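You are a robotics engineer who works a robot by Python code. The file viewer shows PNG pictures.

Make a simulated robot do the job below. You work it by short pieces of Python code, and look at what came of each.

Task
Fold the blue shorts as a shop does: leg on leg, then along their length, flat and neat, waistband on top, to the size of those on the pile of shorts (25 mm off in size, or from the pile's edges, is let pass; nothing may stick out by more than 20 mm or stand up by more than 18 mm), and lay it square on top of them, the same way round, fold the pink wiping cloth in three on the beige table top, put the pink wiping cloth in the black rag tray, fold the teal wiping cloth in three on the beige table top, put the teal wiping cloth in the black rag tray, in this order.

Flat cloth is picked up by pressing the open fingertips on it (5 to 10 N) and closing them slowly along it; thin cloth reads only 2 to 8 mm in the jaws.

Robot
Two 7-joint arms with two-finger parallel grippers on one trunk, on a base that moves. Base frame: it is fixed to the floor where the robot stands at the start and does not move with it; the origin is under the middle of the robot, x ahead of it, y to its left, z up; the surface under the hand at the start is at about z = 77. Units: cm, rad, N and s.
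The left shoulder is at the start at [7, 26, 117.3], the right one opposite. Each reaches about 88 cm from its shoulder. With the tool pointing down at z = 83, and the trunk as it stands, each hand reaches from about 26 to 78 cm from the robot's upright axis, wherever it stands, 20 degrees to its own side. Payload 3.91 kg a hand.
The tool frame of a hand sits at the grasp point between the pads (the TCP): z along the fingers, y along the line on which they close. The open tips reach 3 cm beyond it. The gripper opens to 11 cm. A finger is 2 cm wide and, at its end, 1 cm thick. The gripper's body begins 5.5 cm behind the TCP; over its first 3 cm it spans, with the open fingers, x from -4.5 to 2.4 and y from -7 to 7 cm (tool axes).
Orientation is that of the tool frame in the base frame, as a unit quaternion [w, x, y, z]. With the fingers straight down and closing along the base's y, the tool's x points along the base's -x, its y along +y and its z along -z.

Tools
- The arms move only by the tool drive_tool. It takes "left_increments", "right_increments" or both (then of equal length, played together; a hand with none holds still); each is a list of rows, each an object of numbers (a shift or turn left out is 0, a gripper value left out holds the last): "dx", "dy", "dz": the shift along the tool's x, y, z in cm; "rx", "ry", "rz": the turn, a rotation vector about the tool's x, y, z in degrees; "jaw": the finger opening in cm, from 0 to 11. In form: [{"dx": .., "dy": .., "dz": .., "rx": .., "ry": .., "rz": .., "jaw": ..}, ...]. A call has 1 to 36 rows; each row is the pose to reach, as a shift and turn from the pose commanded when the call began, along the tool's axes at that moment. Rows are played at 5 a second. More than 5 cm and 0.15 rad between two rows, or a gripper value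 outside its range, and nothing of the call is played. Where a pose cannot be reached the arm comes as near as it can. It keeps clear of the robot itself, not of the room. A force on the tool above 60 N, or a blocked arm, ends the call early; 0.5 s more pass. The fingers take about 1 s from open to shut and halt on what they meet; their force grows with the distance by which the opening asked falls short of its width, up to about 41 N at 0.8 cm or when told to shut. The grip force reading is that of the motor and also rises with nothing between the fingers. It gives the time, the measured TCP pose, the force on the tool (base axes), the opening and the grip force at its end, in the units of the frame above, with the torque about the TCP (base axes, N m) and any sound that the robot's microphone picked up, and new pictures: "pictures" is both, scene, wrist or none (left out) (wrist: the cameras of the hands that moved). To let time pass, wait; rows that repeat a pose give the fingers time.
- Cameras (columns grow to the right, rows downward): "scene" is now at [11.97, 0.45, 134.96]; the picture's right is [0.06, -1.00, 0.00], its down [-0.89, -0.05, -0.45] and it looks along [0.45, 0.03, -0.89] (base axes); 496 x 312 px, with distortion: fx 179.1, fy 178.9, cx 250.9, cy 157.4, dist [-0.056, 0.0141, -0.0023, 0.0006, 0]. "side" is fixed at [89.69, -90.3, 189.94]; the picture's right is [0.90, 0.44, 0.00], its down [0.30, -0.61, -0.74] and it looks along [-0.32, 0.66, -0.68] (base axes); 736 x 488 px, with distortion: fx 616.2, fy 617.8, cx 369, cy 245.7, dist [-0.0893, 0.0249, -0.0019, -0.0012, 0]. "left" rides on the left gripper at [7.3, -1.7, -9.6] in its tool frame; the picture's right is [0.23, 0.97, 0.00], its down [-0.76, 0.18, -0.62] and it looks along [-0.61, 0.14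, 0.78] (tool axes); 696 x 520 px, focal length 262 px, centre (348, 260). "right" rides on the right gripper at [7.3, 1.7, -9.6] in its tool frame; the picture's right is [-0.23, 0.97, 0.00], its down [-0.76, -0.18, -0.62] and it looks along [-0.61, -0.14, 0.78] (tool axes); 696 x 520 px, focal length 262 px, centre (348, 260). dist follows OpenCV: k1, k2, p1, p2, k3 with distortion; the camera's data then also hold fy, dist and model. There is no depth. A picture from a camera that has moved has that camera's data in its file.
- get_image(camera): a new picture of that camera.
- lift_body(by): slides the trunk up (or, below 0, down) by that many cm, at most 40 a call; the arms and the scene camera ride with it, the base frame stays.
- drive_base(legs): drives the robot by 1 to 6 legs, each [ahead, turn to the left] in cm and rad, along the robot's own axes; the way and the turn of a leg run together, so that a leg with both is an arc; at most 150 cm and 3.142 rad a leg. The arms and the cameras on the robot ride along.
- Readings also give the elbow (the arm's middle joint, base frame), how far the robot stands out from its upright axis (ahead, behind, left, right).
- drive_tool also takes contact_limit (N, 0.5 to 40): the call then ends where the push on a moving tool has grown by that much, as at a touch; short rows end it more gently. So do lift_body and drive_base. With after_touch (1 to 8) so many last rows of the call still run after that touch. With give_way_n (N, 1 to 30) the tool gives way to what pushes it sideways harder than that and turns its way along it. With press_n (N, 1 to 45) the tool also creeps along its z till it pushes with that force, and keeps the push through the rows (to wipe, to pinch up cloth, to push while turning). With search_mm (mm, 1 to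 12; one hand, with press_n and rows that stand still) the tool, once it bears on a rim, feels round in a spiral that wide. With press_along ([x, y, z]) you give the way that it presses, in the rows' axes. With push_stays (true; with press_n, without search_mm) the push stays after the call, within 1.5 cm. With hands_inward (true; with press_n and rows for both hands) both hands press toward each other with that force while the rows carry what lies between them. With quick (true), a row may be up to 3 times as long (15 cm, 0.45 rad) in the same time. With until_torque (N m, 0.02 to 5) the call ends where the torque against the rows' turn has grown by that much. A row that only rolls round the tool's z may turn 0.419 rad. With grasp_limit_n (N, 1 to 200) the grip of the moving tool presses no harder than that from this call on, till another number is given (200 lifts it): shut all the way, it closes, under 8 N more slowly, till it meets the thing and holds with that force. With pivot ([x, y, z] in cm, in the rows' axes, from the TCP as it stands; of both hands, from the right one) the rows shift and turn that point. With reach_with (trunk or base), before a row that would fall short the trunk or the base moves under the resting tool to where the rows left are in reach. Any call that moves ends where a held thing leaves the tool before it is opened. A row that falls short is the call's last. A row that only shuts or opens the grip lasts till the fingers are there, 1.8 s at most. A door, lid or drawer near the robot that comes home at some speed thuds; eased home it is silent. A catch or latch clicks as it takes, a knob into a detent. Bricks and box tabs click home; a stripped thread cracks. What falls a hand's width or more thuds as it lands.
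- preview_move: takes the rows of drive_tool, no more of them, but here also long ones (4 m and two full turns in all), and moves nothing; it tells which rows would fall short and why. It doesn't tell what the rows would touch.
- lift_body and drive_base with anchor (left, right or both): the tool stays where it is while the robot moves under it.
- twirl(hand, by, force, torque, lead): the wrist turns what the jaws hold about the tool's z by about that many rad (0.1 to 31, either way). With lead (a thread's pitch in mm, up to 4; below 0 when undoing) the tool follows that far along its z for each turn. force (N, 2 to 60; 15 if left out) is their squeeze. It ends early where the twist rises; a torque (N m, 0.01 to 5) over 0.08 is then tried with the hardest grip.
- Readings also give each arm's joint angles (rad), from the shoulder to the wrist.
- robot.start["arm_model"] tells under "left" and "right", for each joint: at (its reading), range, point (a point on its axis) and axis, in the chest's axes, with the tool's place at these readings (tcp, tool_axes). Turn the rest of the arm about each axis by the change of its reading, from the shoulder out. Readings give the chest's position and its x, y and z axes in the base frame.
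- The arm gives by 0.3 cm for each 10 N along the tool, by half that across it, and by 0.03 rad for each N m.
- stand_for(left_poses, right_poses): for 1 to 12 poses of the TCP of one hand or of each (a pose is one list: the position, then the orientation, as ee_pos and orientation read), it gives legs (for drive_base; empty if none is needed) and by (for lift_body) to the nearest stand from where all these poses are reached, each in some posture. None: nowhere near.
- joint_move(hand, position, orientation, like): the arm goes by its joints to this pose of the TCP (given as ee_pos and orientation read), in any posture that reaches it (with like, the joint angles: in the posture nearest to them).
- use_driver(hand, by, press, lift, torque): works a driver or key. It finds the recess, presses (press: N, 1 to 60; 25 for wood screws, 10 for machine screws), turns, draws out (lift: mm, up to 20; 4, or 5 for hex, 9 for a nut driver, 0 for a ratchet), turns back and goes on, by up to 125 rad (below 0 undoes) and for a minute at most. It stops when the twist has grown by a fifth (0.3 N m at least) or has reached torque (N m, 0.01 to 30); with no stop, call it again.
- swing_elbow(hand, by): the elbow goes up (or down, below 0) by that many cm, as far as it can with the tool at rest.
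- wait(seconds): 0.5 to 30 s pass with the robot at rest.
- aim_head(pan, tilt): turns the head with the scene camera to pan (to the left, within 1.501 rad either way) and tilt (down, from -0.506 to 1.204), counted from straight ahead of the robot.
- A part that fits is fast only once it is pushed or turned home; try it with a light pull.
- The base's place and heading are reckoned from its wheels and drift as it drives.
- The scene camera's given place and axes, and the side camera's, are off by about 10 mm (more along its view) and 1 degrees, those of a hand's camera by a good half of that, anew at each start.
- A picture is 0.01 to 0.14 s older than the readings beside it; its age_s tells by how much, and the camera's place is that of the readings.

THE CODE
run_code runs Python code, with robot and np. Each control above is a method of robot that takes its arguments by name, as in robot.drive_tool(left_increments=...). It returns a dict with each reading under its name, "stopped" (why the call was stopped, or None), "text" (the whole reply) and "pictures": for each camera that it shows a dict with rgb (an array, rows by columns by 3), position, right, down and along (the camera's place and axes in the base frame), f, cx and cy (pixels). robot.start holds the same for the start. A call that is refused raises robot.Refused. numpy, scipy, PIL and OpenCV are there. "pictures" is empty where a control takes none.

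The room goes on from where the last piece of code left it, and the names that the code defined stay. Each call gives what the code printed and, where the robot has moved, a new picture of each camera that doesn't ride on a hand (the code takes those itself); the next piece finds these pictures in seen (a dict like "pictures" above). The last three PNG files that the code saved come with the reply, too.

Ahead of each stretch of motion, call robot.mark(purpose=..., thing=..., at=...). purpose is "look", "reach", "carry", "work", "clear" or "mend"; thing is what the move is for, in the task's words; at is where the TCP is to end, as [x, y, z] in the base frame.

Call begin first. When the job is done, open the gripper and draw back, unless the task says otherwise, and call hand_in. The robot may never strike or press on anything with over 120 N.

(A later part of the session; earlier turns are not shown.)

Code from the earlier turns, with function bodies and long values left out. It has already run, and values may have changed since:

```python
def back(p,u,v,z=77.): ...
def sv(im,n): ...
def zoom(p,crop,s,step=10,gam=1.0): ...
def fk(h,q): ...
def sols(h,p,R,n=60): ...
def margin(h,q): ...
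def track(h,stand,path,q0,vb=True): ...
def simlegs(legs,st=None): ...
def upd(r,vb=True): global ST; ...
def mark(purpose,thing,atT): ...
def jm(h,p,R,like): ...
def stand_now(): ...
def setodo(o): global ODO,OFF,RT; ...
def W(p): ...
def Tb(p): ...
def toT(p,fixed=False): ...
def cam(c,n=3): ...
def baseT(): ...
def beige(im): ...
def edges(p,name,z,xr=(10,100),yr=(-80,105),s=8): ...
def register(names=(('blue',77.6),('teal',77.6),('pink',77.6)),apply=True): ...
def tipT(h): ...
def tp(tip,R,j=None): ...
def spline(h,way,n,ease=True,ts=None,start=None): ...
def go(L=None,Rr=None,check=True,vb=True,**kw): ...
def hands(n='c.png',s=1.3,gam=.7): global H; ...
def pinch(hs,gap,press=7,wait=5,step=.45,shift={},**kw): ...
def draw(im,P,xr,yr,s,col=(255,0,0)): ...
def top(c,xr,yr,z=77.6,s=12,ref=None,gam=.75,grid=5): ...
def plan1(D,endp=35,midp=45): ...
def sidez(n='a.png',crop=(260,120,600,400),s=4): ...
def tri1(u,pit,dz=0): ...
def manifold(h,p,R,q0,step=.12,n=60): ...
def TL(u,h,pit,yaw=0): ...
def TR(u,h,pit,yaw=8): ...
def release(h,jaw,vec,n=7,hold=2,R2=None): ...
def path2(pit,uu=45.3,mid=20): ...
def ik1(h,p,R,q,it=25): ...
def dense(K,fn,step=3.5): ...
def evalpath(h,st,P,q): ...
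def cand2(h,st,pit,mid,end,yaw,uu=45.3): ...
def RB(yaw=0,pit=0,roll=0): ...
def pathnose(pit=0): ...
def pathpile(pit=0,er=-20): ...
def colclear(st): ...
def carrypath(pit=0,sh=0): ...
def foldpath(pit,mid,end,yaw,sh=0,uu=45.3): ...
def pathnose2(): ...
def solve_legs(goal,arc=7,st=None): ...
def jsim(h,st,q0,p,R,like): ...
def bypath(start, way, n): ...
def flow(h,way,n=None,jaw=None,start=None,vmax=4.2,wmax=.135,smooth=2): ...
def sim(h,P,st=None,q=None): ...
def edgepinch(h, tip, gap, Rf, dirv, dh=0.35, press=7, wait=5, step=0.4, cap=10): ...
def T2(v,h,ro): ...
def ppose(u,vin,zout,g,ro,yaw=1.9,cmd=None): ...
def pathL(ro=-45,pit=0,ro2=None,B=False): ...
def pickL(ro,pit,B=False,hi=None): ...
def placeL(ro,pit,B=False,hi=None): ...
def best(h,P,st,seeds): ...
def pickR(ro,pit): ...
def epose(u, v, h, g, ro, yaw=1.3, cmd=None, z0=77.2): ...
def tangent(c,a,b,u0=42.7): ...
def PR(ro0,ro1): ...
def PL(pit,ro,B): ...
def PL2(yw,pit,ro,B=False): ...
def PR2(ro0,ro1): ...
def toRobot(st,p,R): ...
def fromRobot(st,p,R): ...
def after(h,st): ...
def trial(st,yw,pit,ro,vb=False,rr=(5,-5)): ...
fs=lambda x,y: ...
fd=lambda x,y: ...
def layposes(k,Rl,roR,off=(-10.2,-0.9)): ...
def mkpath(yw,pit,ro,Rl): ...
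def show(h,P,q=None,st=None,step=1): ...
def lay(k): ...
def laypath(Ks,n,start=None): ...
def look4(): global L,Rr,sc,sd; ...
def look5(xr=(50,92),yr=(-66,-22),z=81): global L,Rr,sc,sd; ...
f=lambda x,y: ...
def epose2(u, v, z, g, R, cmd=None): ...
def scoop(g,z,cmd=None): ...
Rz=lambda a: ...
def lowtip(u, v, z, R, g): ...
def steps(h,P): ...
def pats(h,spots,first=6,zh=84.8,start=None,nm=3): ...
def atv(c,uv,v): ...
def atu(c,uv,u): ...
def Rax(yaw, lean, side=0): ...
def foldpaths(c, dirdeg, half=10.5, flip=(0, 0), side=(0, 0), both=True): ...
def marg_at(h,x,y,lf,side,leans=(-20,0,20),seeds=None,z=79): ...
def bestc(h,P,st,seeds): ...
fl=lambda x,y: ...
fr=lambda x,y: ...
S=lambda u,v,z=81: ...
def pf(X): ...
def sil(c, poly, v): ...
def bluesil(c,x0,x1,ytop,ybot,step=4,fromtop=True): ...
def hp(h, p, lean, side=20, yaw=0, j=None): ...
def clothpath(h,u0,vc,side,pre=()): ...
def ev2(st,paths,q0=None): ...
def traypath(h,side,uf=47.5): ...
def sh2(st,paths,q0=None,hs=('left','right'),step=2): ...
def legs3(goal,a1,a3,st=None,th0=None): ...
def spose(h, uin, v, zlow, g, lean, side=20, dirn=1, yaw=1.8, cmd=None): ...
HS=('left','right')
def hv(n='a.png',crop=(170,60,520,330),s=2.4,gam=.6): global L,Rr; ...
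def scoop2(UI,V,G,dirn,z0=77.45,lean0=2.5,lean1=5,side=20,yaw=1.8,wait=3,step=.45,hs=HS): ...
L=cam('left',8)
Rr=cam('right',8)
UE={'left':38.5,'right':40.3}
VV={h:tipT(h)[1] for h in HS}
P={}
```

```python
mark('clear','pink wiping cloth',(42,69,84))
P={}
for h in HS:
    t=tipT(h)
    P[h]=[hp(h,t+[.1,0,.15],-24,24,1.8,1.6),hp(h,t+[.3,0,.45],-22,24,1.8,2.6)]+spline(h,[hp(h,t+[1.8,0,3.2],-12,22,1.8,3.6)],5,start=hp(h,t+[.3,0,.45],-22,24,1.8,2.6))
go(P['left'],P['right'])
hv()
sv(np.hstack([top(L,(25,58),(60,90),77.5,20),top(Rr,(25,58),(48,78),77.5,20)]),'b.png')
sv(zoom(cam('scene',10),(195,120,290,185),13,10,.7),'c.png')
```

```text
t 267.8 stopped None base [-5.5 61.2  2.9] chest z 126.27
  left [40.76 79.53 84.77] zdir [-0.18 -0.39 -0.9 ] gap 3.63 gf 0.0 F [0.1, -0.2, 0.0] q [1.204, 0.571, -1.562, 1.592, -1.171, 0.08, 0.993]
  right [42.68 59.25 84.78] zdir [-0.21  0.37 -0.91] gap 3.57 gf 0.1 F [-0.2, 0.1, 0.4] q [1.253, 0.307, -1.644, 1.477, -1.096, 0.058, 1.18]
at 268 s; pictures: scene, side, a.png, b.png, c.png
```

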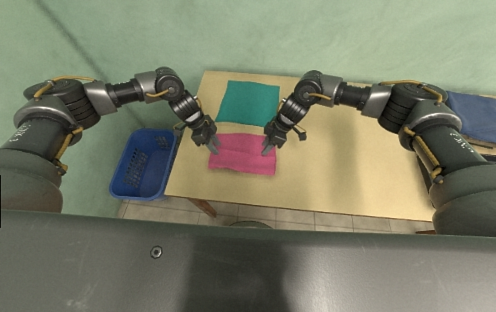

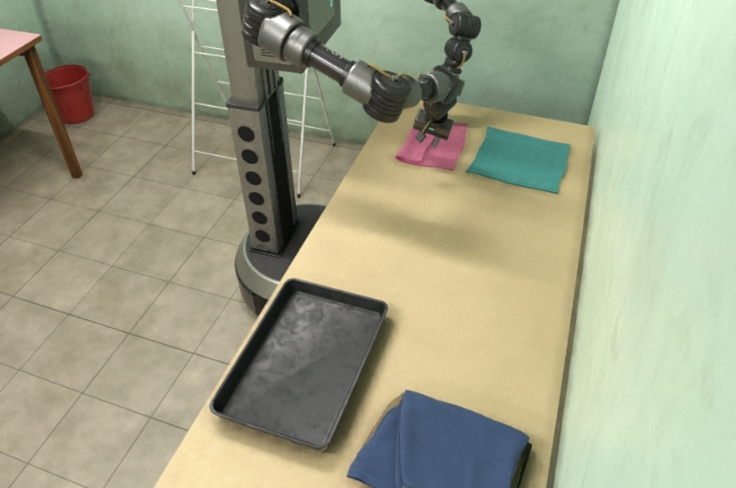

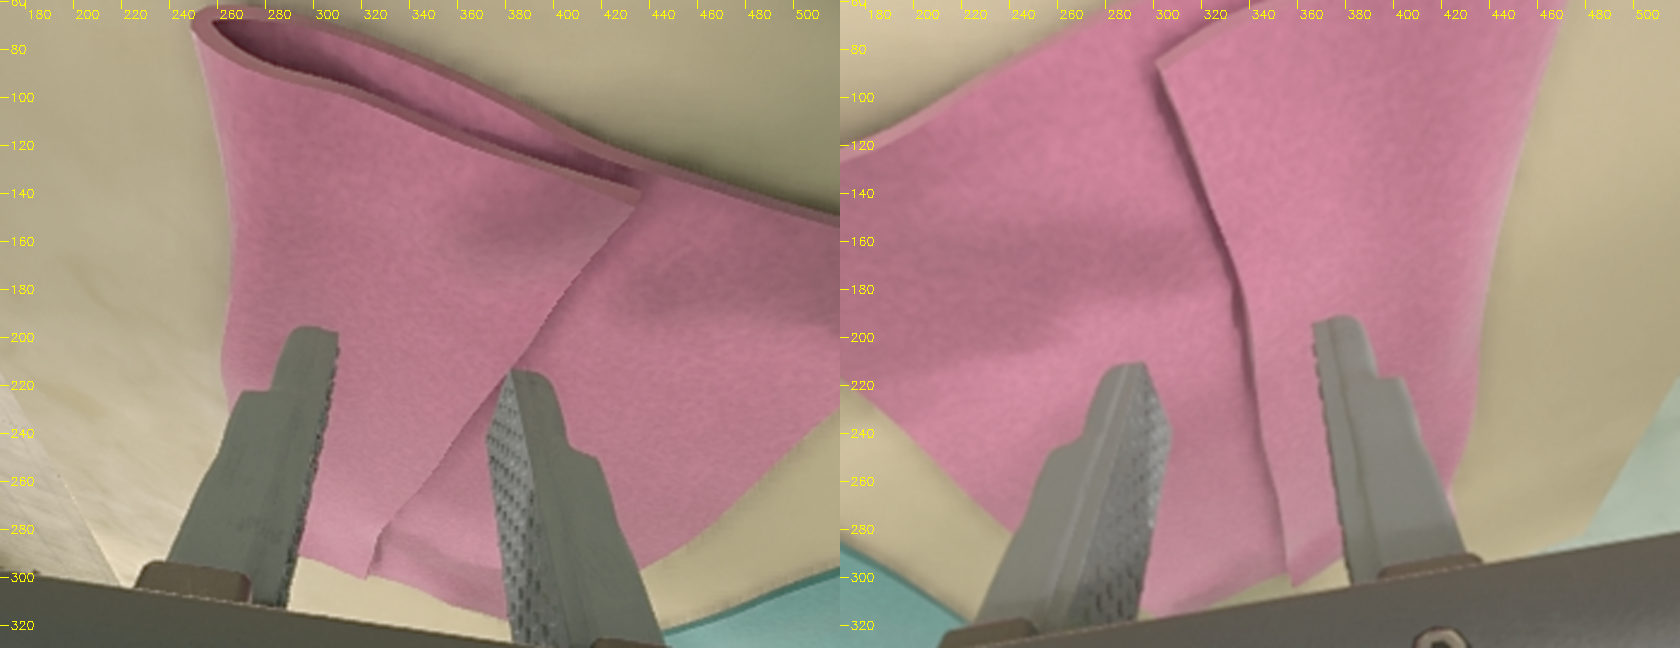

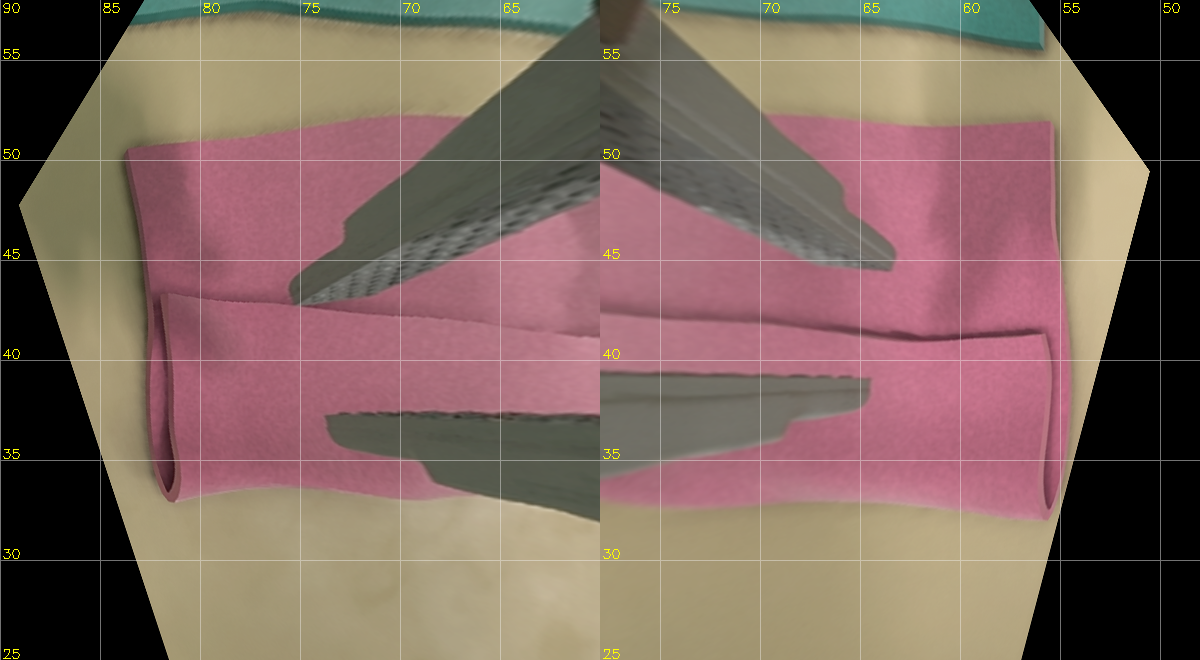

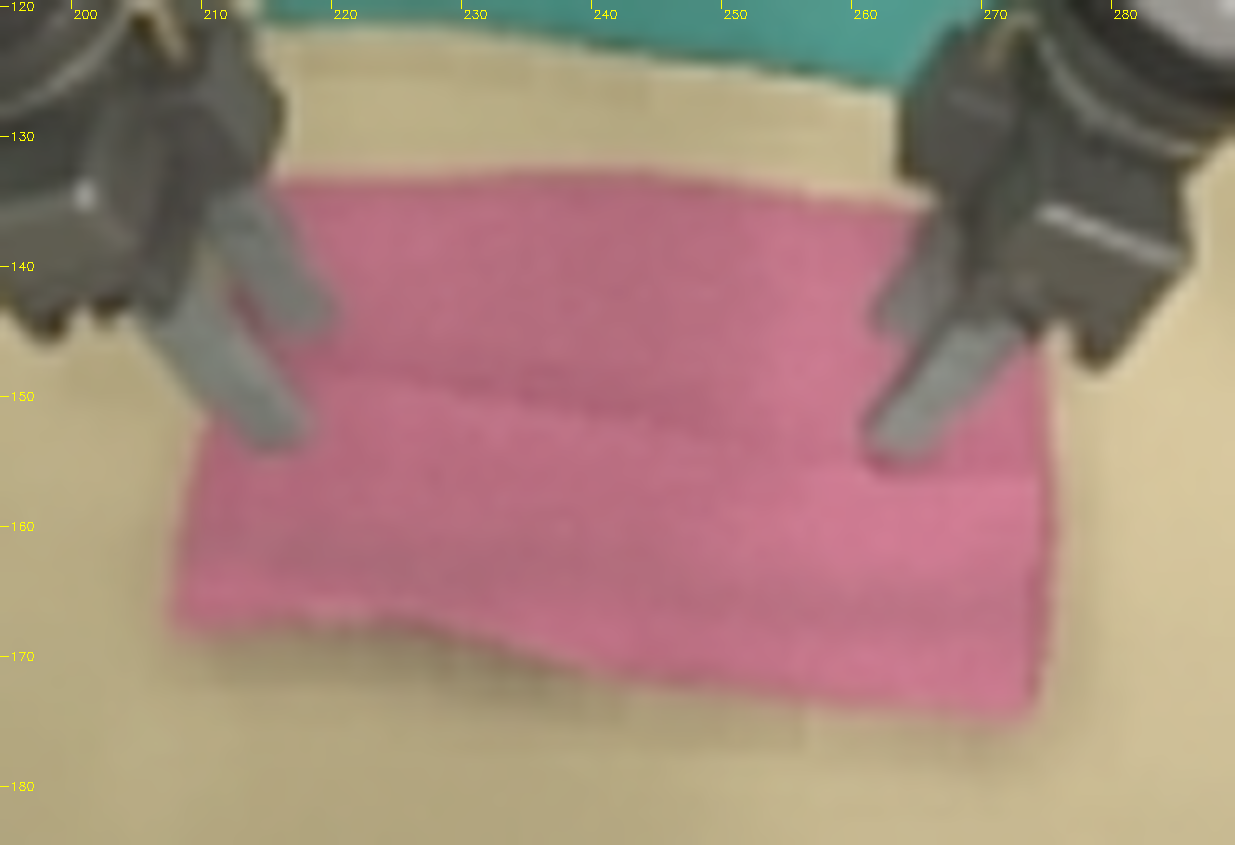

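```python
def fpose(h,upad,v,zlow,g,lean,side,yaw=1.8):
    # far finger's pad edge at u=upad
    return spose(h,upad,v,zlow,g,lean,side,1,yaw)
for side in(10,14,20):
  for le in (-12,-16):
    Pp=spline('left',[fpose('left',44.4,78.6,79.0,5,le,side),fpose('left',44.0,78.6,77.7,5,le,side)],5)+[fpose('left',u,78.6,77.7,5,le,side) for u in(43.2,42.4,41.6,41.0)]
    print(side,le,end=' ');sim('left',Pp)
L=cam('left',6);Rr=cam('right',6)
sv(np.hstack([top(L,(28,56),(62,88),78.0,24,grid=2),top(Rr,(28,56),(50,76),78.0,24,grid=2)]),'b.png')
```

```text
10 -12 left rows 9 margin 0.18 jump 0.06 end [ 1.21  0.45 -1.66  1.56 -1.26 -0.05  1.08]
10 -16 left rows 9 margin 0.15 jump 0.09 end [ 1.22  0.42 -1.67  1.48 -1.29  0.03  1.04]
14 -12 left rows 9 margin 0.22 jump 0.05 end [ 1.19  0.49 -1.64  1.58 -1.22 -0.03  1.04]
14 -16 left rows 9 margin 0.19 jump 0.09 end [ 1.2   0.46 -1.64  1.5  -1.25  0.06  1.01]
20 -12 left rows 9 margin 0.29 jump 0.05 end [ 1.15  0.56 -1.6   1.59 -1.14  0.01  0.98]
20 -16 left rows 9 margin 0.25 jump 0.09 end [ 1.17  0.53 -1.6   1.51 -1.19  0.1   0.97]
at 268 s; pictures: b.png
```

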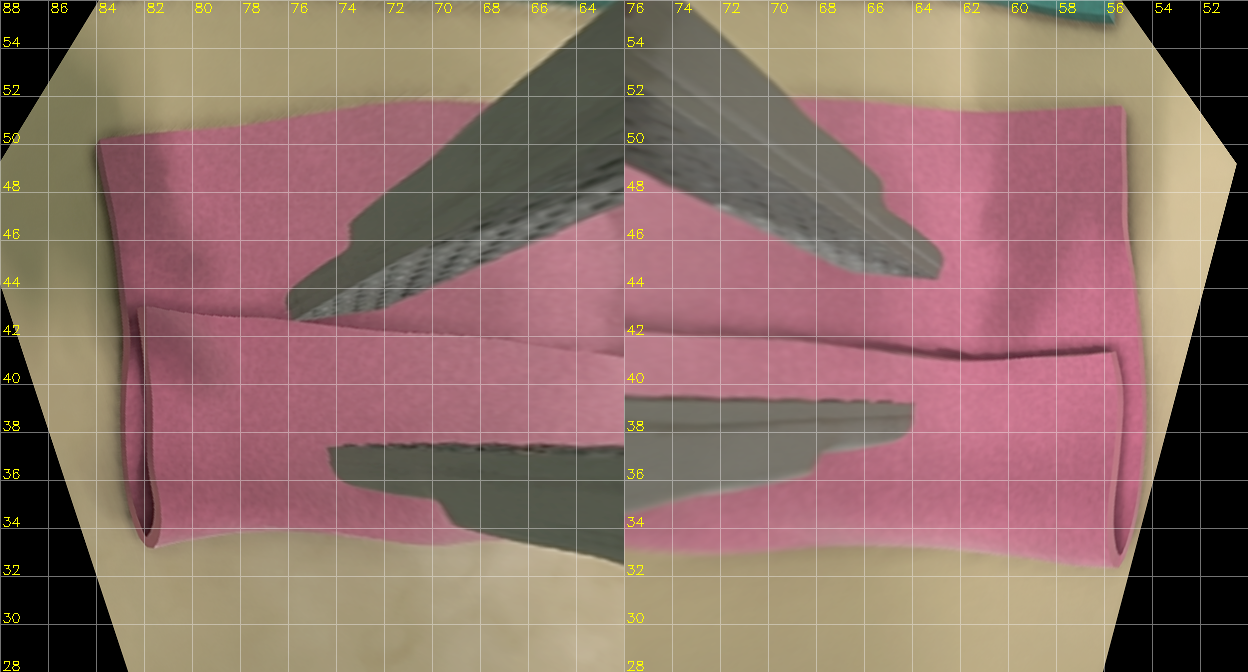

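```python
mark('work','pink wiping cloth',(39,79,81))
le,side=-16,12
Pl=spline('left',[fpose('left',44.6,78.6,79.3,5,le,side),fpose('left',44.1,78.6,77.7,5,le,side)],6)+[fpose('left',u,78.6,77.68,5,le,side) for u in(43.4,42.7,42.0,41.3,40.8)]
Pl+=[fpose('left',41.1,78.6,78.3,5,le,side),fpose('left',41.8,78.7,79.5,4.8,le+1,side+1),fpose('left',43,78.8,80.5,4.5,le+2,side+2)]
Pr=spline('right',[spose('right',49.4,59.5,80.2,3.2,-2.5,20,-1,1.8)],8);Pr+=[Pr[-1]]*(len(Pl)-len(Pr))
print(steps('left',Pl),steps('right',Pr));sim('right',Pr)
go(Pl,Pr)
hv()
sv(np.hstack([top(L,(28,56),(62,88),78.0,24,grid=2),top(Rr,(28,56),(50,76),77.6,24,grid=2)]),'b.png')
sv(top('scene',(25,60),(48,92),77.9,20),'c.png')
```

```text
(np.float64(1.59), 0.066) (np.float64(1.35), 0.027)
right rows 14 margin 0.37 jump 0.04 end [ 1.29  0.24 -1.71  1.21 -1.02  0.05  0.98]
t 271.2 stopped None base [-5.5 61.2  2.9] chest z 126.29
  left [41.59 79.5  84.21] zdir [-0.23 -0.25 -0.94] gap 4.52 gf 0.0 F [0.1, -0.1, -0.1] q [1.307, 0.454, -1.719, 1.497, -1.213, 0.119, 1.038]
  right [51.14 58.54 83.4 ] zdir [-0.05  0.34 -0.94] gap 3.27 gf 0.1 F [-0.1, 0.1, 0.5] q [1.292, 0.23, -1.702, 1.197, -1.03, 0.051, 0.97]
at 271 s; pictures: scene, side, a.png, b.png, c.png
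```

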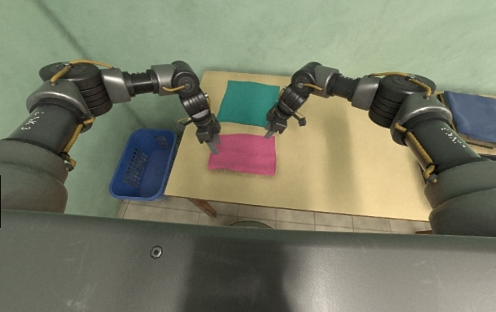

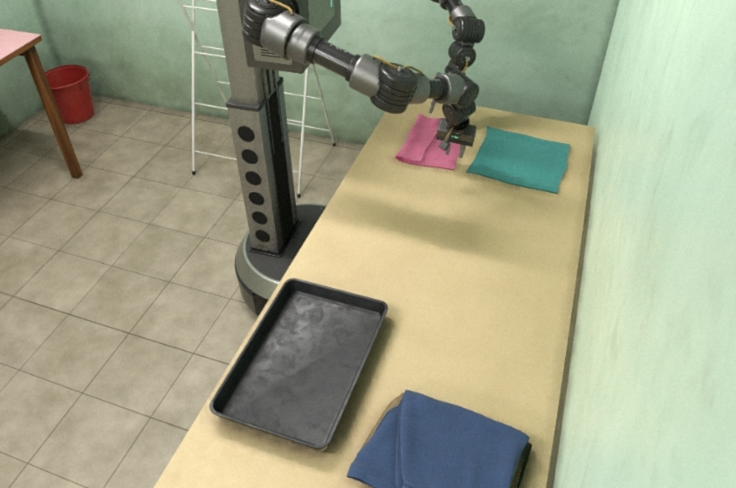

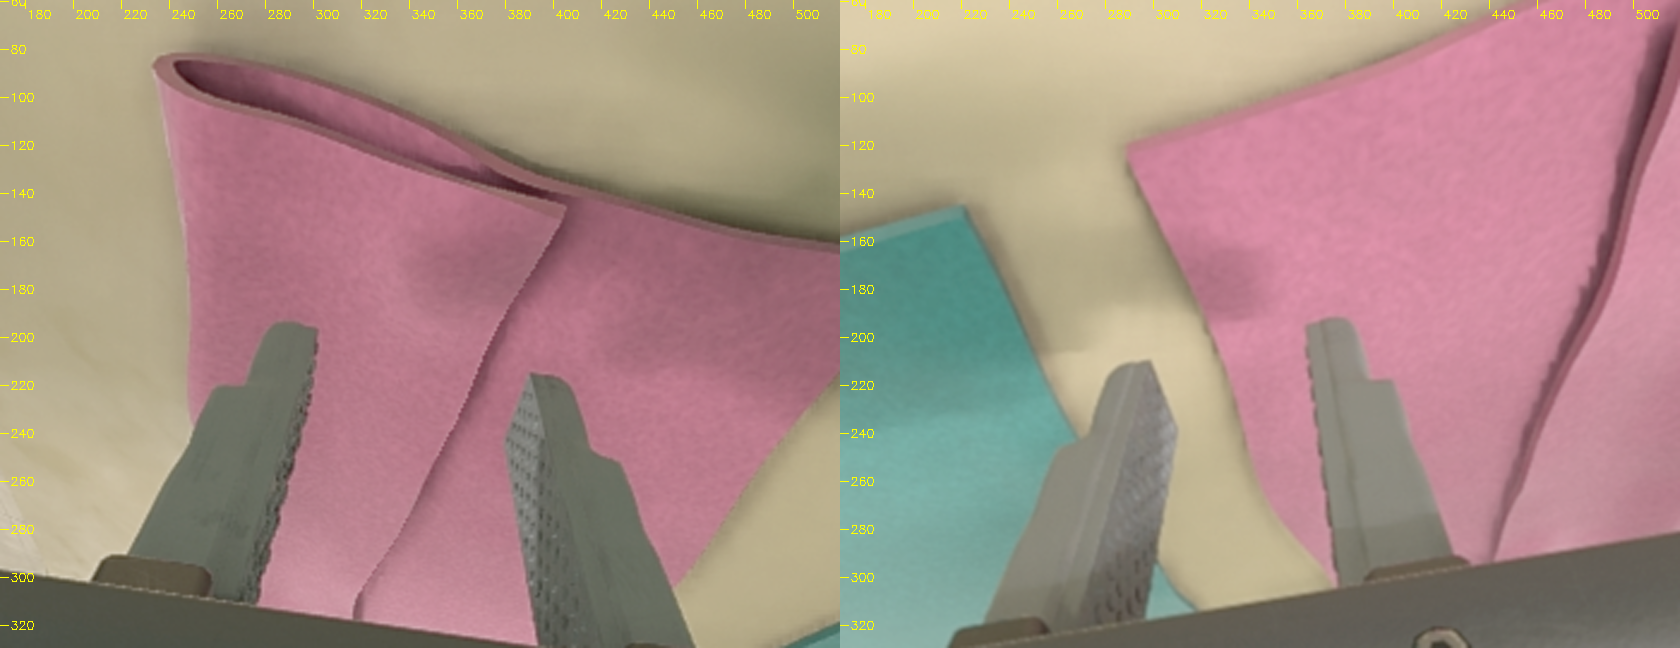

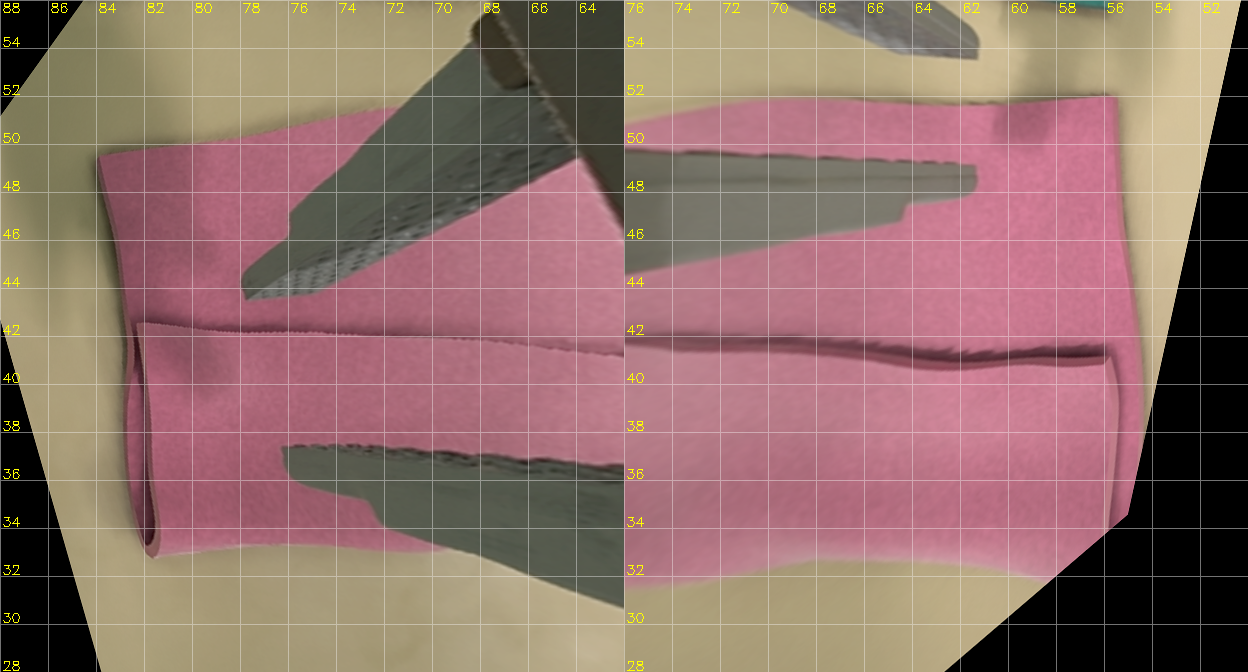

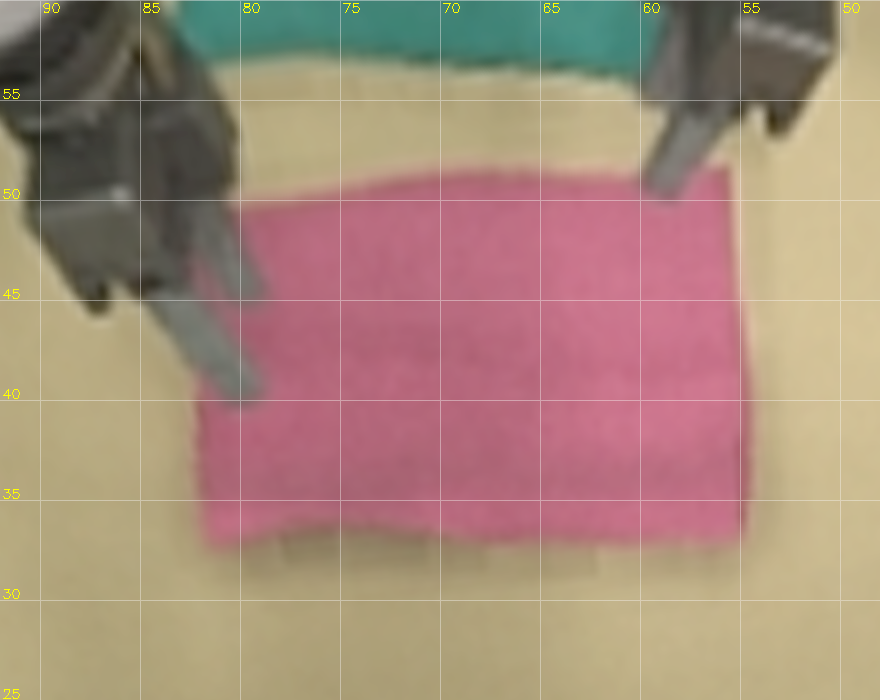

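```python
mark('mend','pink wiping cloth',(41.5,80,80.7))
def gpose(h,ufar,v,zlow,g,lean,side,yaw=1.8):
    return spose(h,ufar,v,zlow,g,lean,side,-1,yaw) if False else fpose(h,ufar-g,v,zlow,g,lean,side,yaw)
print(fpose('left',44,79,77.6,4.4,-3.5,12)[0],spose('left',44,79,77.6,4.4,-3.5,12,-1)[0])
for nm,p in(('last push',fpose('left',40.8,78.6,77.68,5,-16,12)),):
    tip=p[0]+3*p[1][:,2];print(nm,tip,tip+2.5*p[1][:,1],tip-2.5*p[1][:,1])
```

```text
[41.96 79.56 80.89] [46.35 79.7  80.89]
last push [38.4  78.52 78.71] [40.8  78.6  78.03] [36.   78.45 79.4 ]
at 271 s; pictures: none, as the robot has not moved
```

```python
Pl=spline('left',[fpose('left',44.0,79.2,79.0,4.4,-5,12),fpose('left',44.0,79.2,77.65,4.4,-3.5,12)],5)
go(Pl)
Pl=[fpose('left',44.0,79.2,77.45,g,-3.5*5.4/(g+1),12) for g in(4.4,4.4,4.9,5.4,5.9,6.4,6.9,6.9)]
go(Pl,check=False,press_n=4)
L=cam('left',4)
sv(np.hstack([top(L,(28,56),(62,88),78.0,24,grid=2),top('scene',(28,56),(52,88),77.9,24,grid=2)]),'b.png');sv(zoom(L,(170,60,520,330),3,20,.6),'a.png')
```

```text
t 273.1 stopped None base [-5.5 61.2  2.9] chest z 126.27
  left [41.97 79.68 80.92] zdir [-0.05 -0.21 -0.98] gap 4.39 gf 1.5 F [0.5, 0.2, 0.3] q [1.262, 0.48, -1.765, 1.59, -1.084, -0.127, 1.04]
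  right [51.14 58.55 83.41] zdir [-0.05  0.34 -0.94] gap 3.27 gf 0.0 F [-0.2, 0.3, 0.6] q [1.292, 0.23, -1.702, 1.197, -1.03, 0.051, 0.97]
t 275.1 stopped None base [-5.5 61.2  2.9] chest z 126.27
  left [40.66 79.7  80.69] zdir [-0.03 -0.21 -0.98] gap 6.86 gf 0.0 F [1.8, 0.4, 3.3] q [1.243, 0.508, -1.759, 1.655, -1.068, -0.175, 1.065]
  right [51.14 58.54 83.4 ] zdir [-0.06  0.34 -0.94] gap 3.27 gf 0.1 F [-0.2, 0.2, 0.5] q [1.292, 0.23, -1.702, 1.197, -1.03, 0.051, 0.97]
at 275 s; pictures: scene, side, b.png, a.png
```

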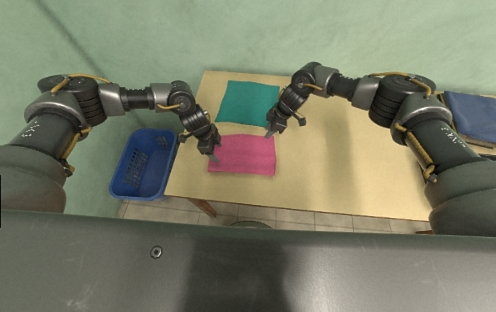

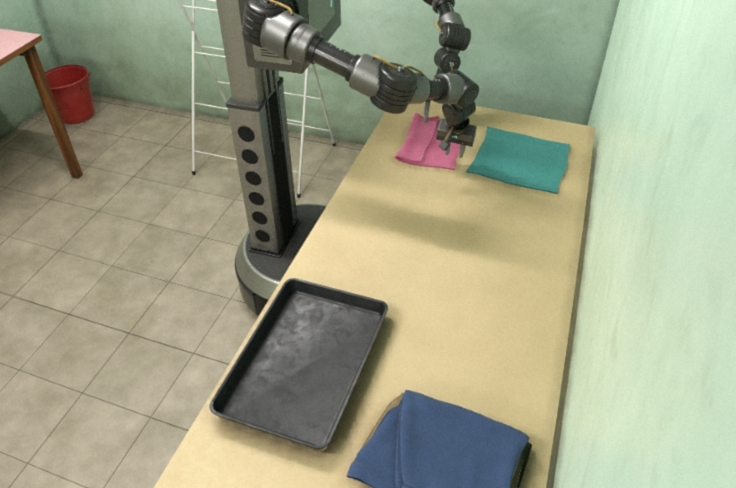

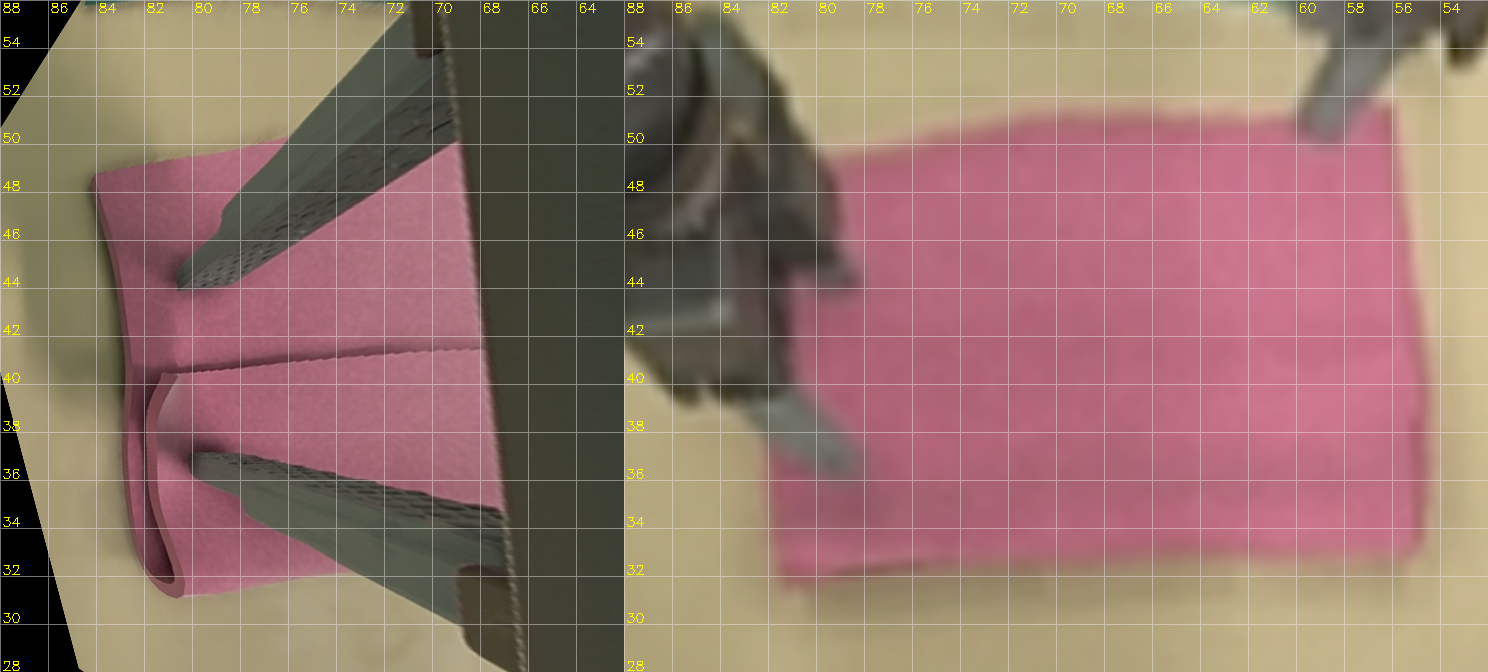

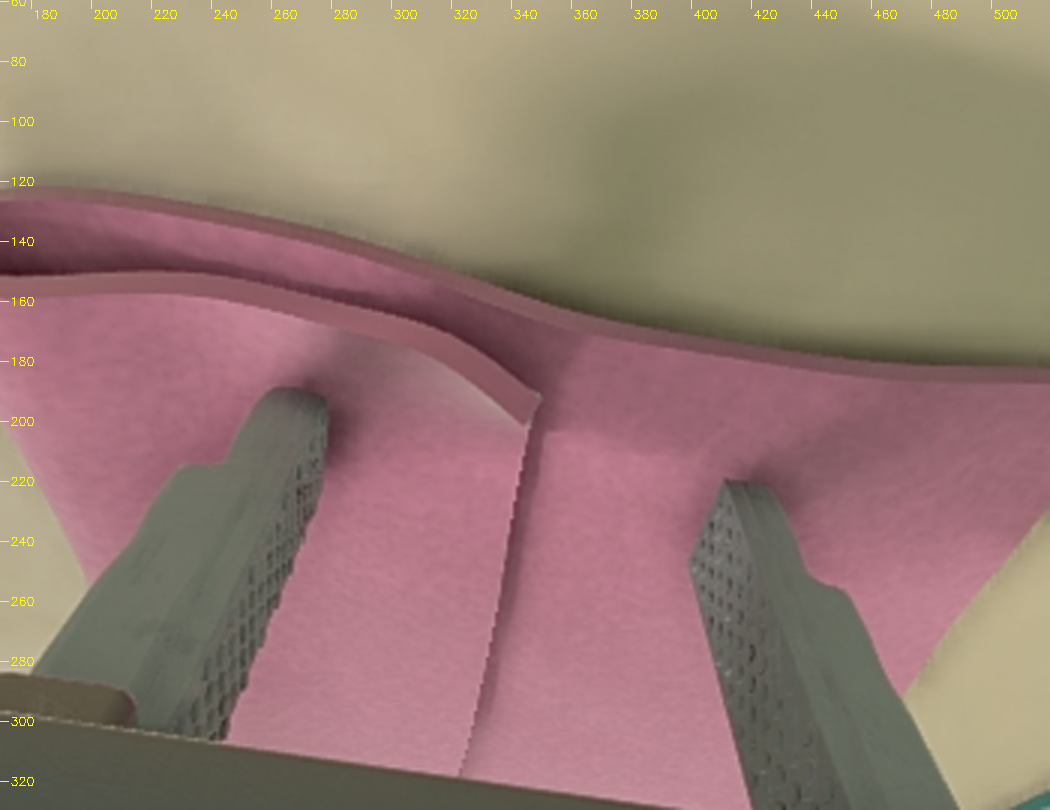

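```python
mark('reach','pink wiping cloth',(49,80,83))
Pl=spline('left',[fpose('left',44.2,79.2,79.3,6.7,-2.5,12),fpose('left',47.5,79,80.8,5,-2.5,16),spose('left',47.8,78.8,80.2,3.2,-2.5,20,-1,1.8)],8)
print(steps('left',Pl));go(Pl)
hv()
sv(np.hstack([top(L,(28,56),(62,88),77.7,24,grid=2),top(Rr,(28,56),(50,76),77.6,24,grid=2)]),'b.png')
sv(np.hstack([top('scene',(25,60),(48,92),77.9,18),top('side',(25,60),(48,92),77.9,18)]),'c.png')
```

```text
(np.float64(1.99), 0.034)
t 277.1 stopped None base [-5.5 61.2  2.9] chest z 126.27
  left [49.47 79.9  83.21] zdir [-0.03 -0.34 -0.94] gap 3.15 gf 0.0 F [0.2, -0.3, 0.3] q [1.288, 0.454, -1.7, 1.311, -1.035, 0.093, 0.826]
  right [51.15 58.55 83.4 ] zdir [-0.05  0.34 -0.94] gap 3.27 gf 0.0 F [-0.1, 0.3, 0.5] q [1.292, 0.23, -1.702, 1.197, -1.03, 0.051, 0.97]
at 277 s; pictures: scene, side, a.png, b.png, c.png
```

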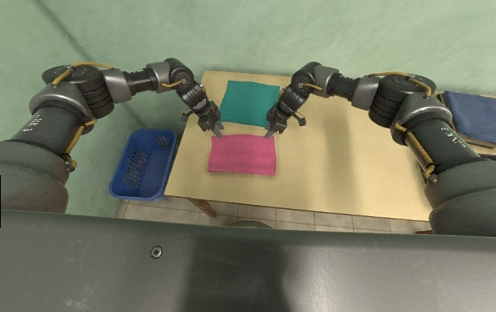

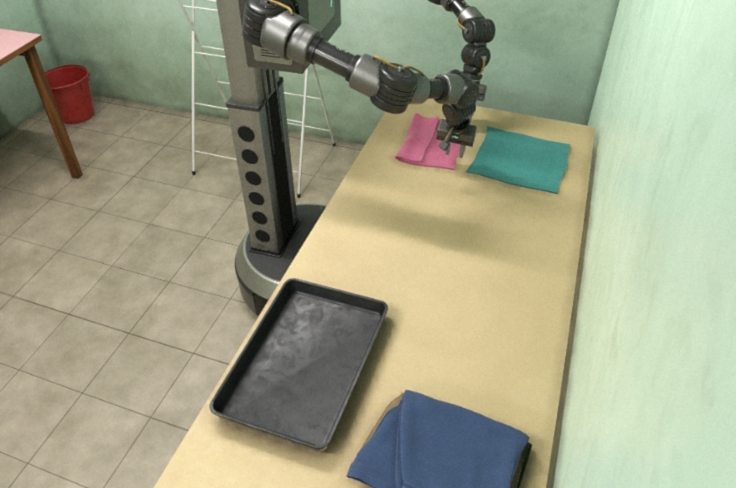

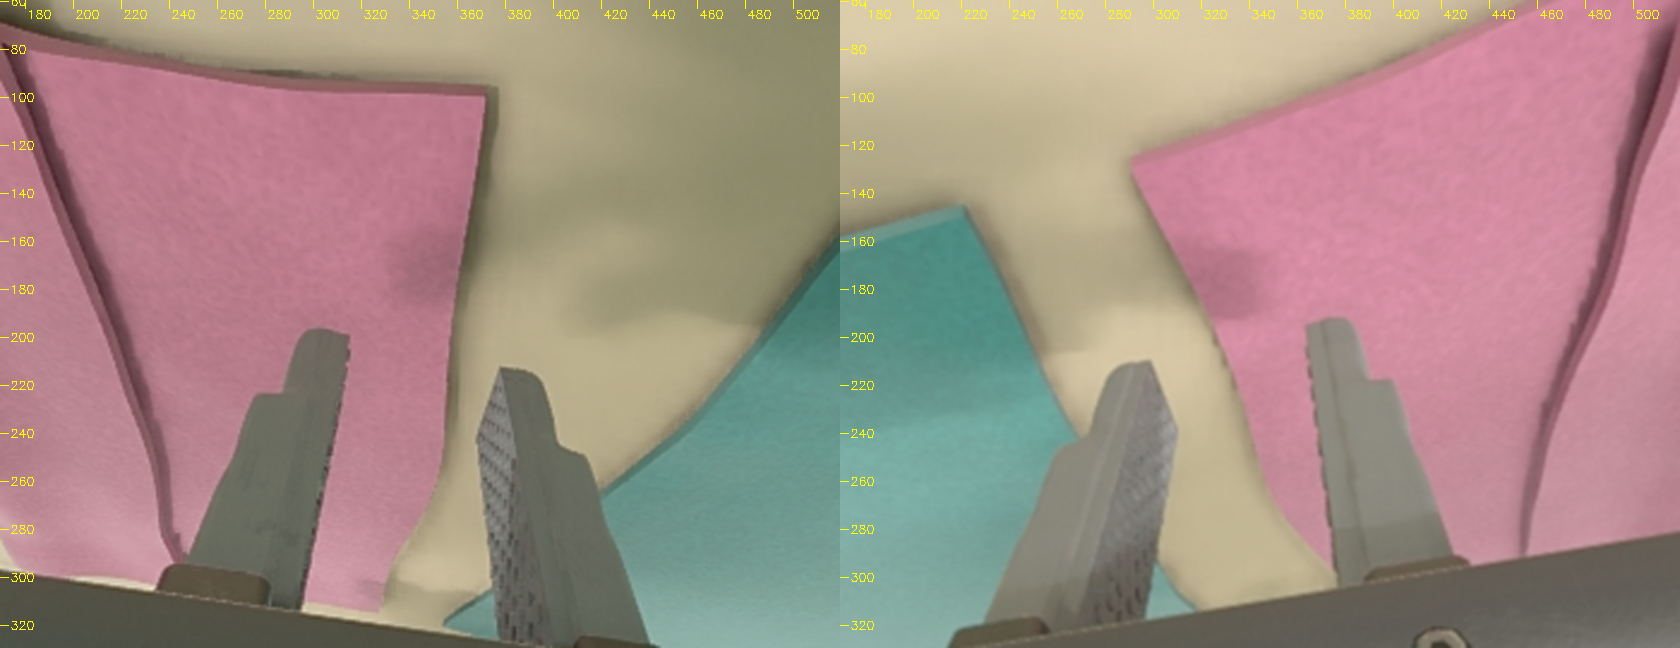

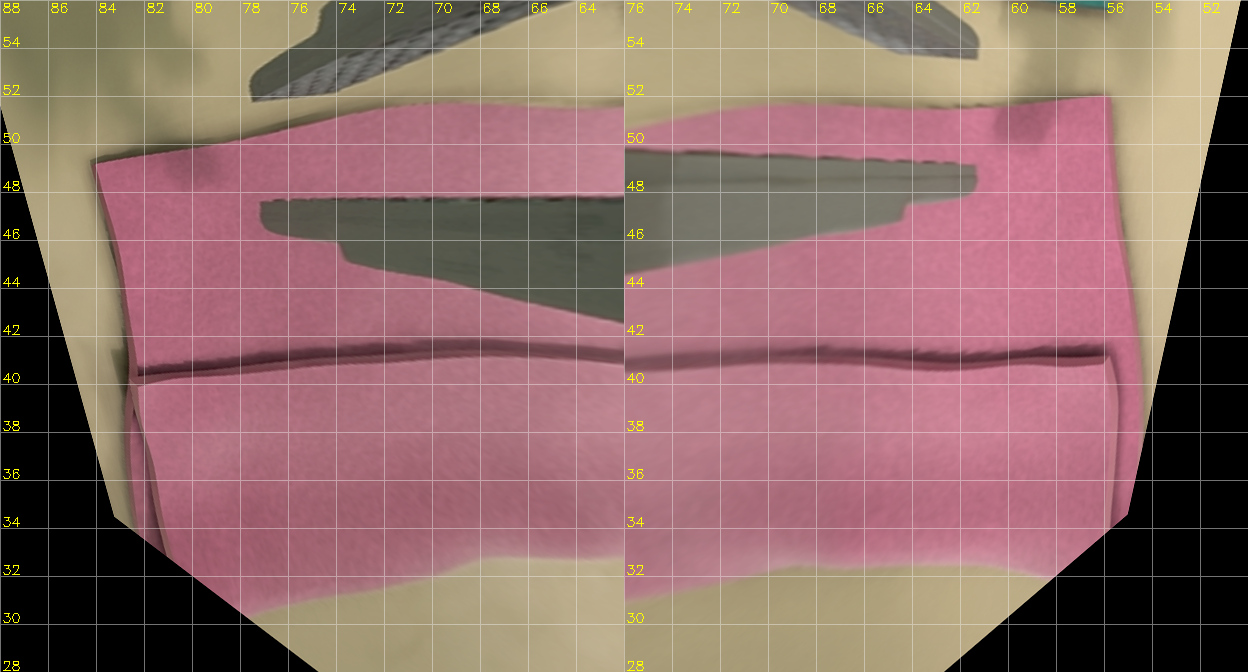

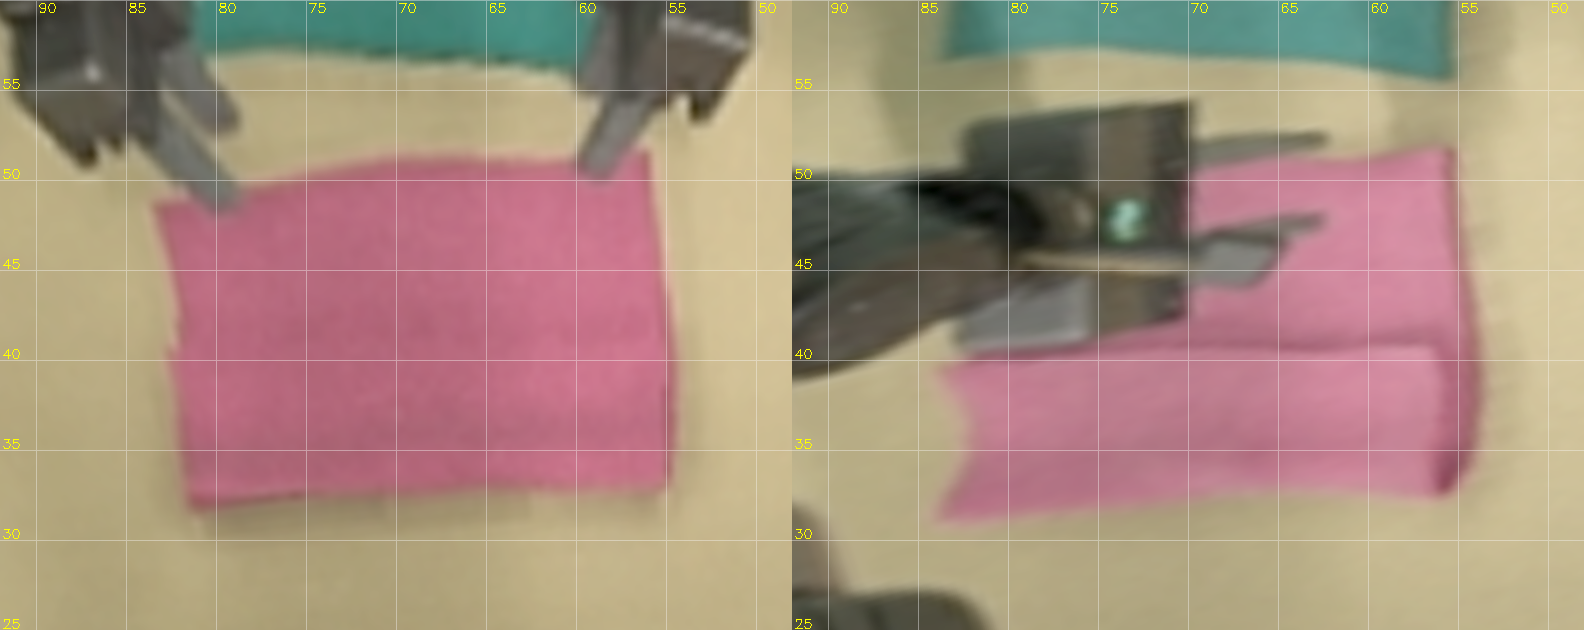

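```python
mark('reach','pink wiping cloth',(49,70,80.6))
UI={'left':47.95,'right':49.6};V={'left':79.5,'right':60.0}
S=scoop2(UI,V,3.2,-1,yaw=2.5)
P={h:spline(h,[S[h][0]],4) for h in HS}
go(P['left'],P['right'],vb=False)
go(S['left'][1:],S['right'][1:],check=False,press_n=6)
print(tipT('left'),tipT('right'))
hv()
```

```text
t 285.7 stopped None base [-5.5 61.2  2.9] chest z 126.27
  left [48.53 80.36 80.52] zdir [-0.07 -0.35 -0.94] gap 0.63 gf 9.9 F [1.8, 0.5, 6.2] q [1.241, 0.442, -1.709, 1.248, -1.021, 0.115, 0.794]
  right [50.19 59.09 80.56] zdir [-0.09  0.34 -0.94] gap 0.65 gf 11.4 F [1.7, 0.5, 6.9] q [1.243, 0.19, -1.716, 1.112, -1.014, 0.08, 0.922]
[48.33 79.31 77.71] [49.91 60.11 77.75]
at 286 s; pictures: scene, side, a.png
```

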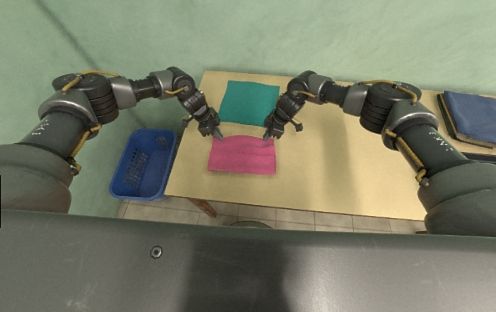

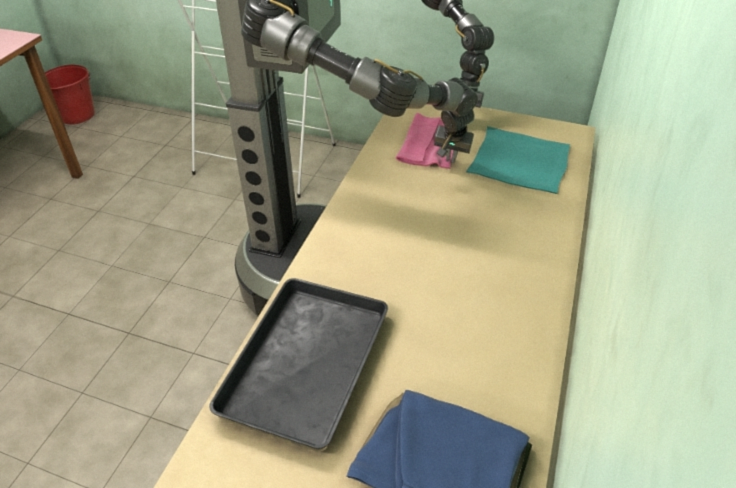

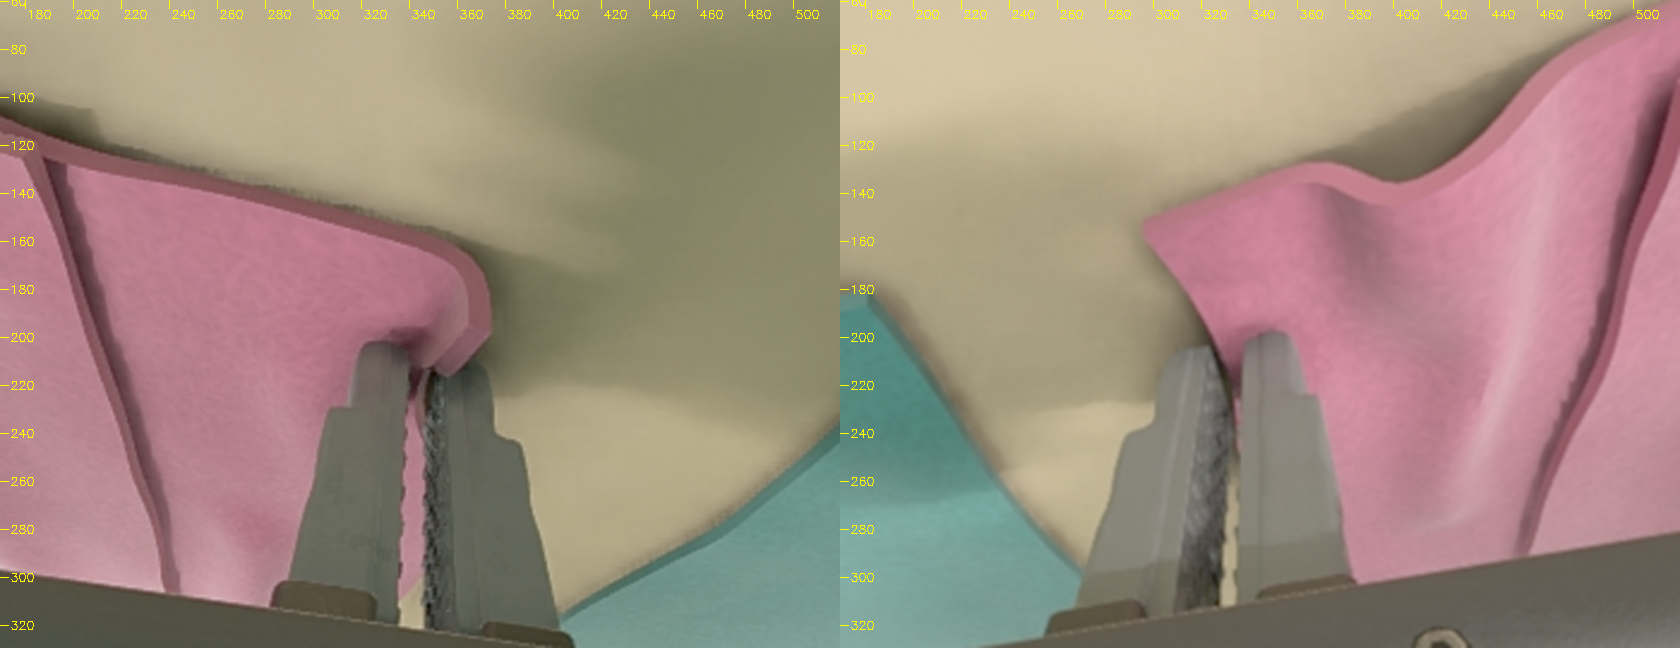

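```python
r=upd(robot.wait(seconds=.5))
hv(crop=(280,150,400,260),s=7)
```

```text
t 286.2 stopped None base [-5.5 61.2  2.9] chest z 126.27
  left [48.53 80.36 80.52] zdir [-0.07 -0.35 -0.94] gap 0.63 gf 9.8 F [1.9, 0.6, 6.1] q [1.241, 0.442, -1.709, 1.248, -1.021, 0.115, 0.794]
  right [50.19 59.1  80.56] zdir [-0.09  0.34 -0.94] gap 0.65 gf 11.3 F [1.6, 0.4, 6.9] q [1.243, 0.19, -1.716, 1.112, -1.014, 0.08, 0.922]
at 286 s; pictures: scene, side, a.png
```

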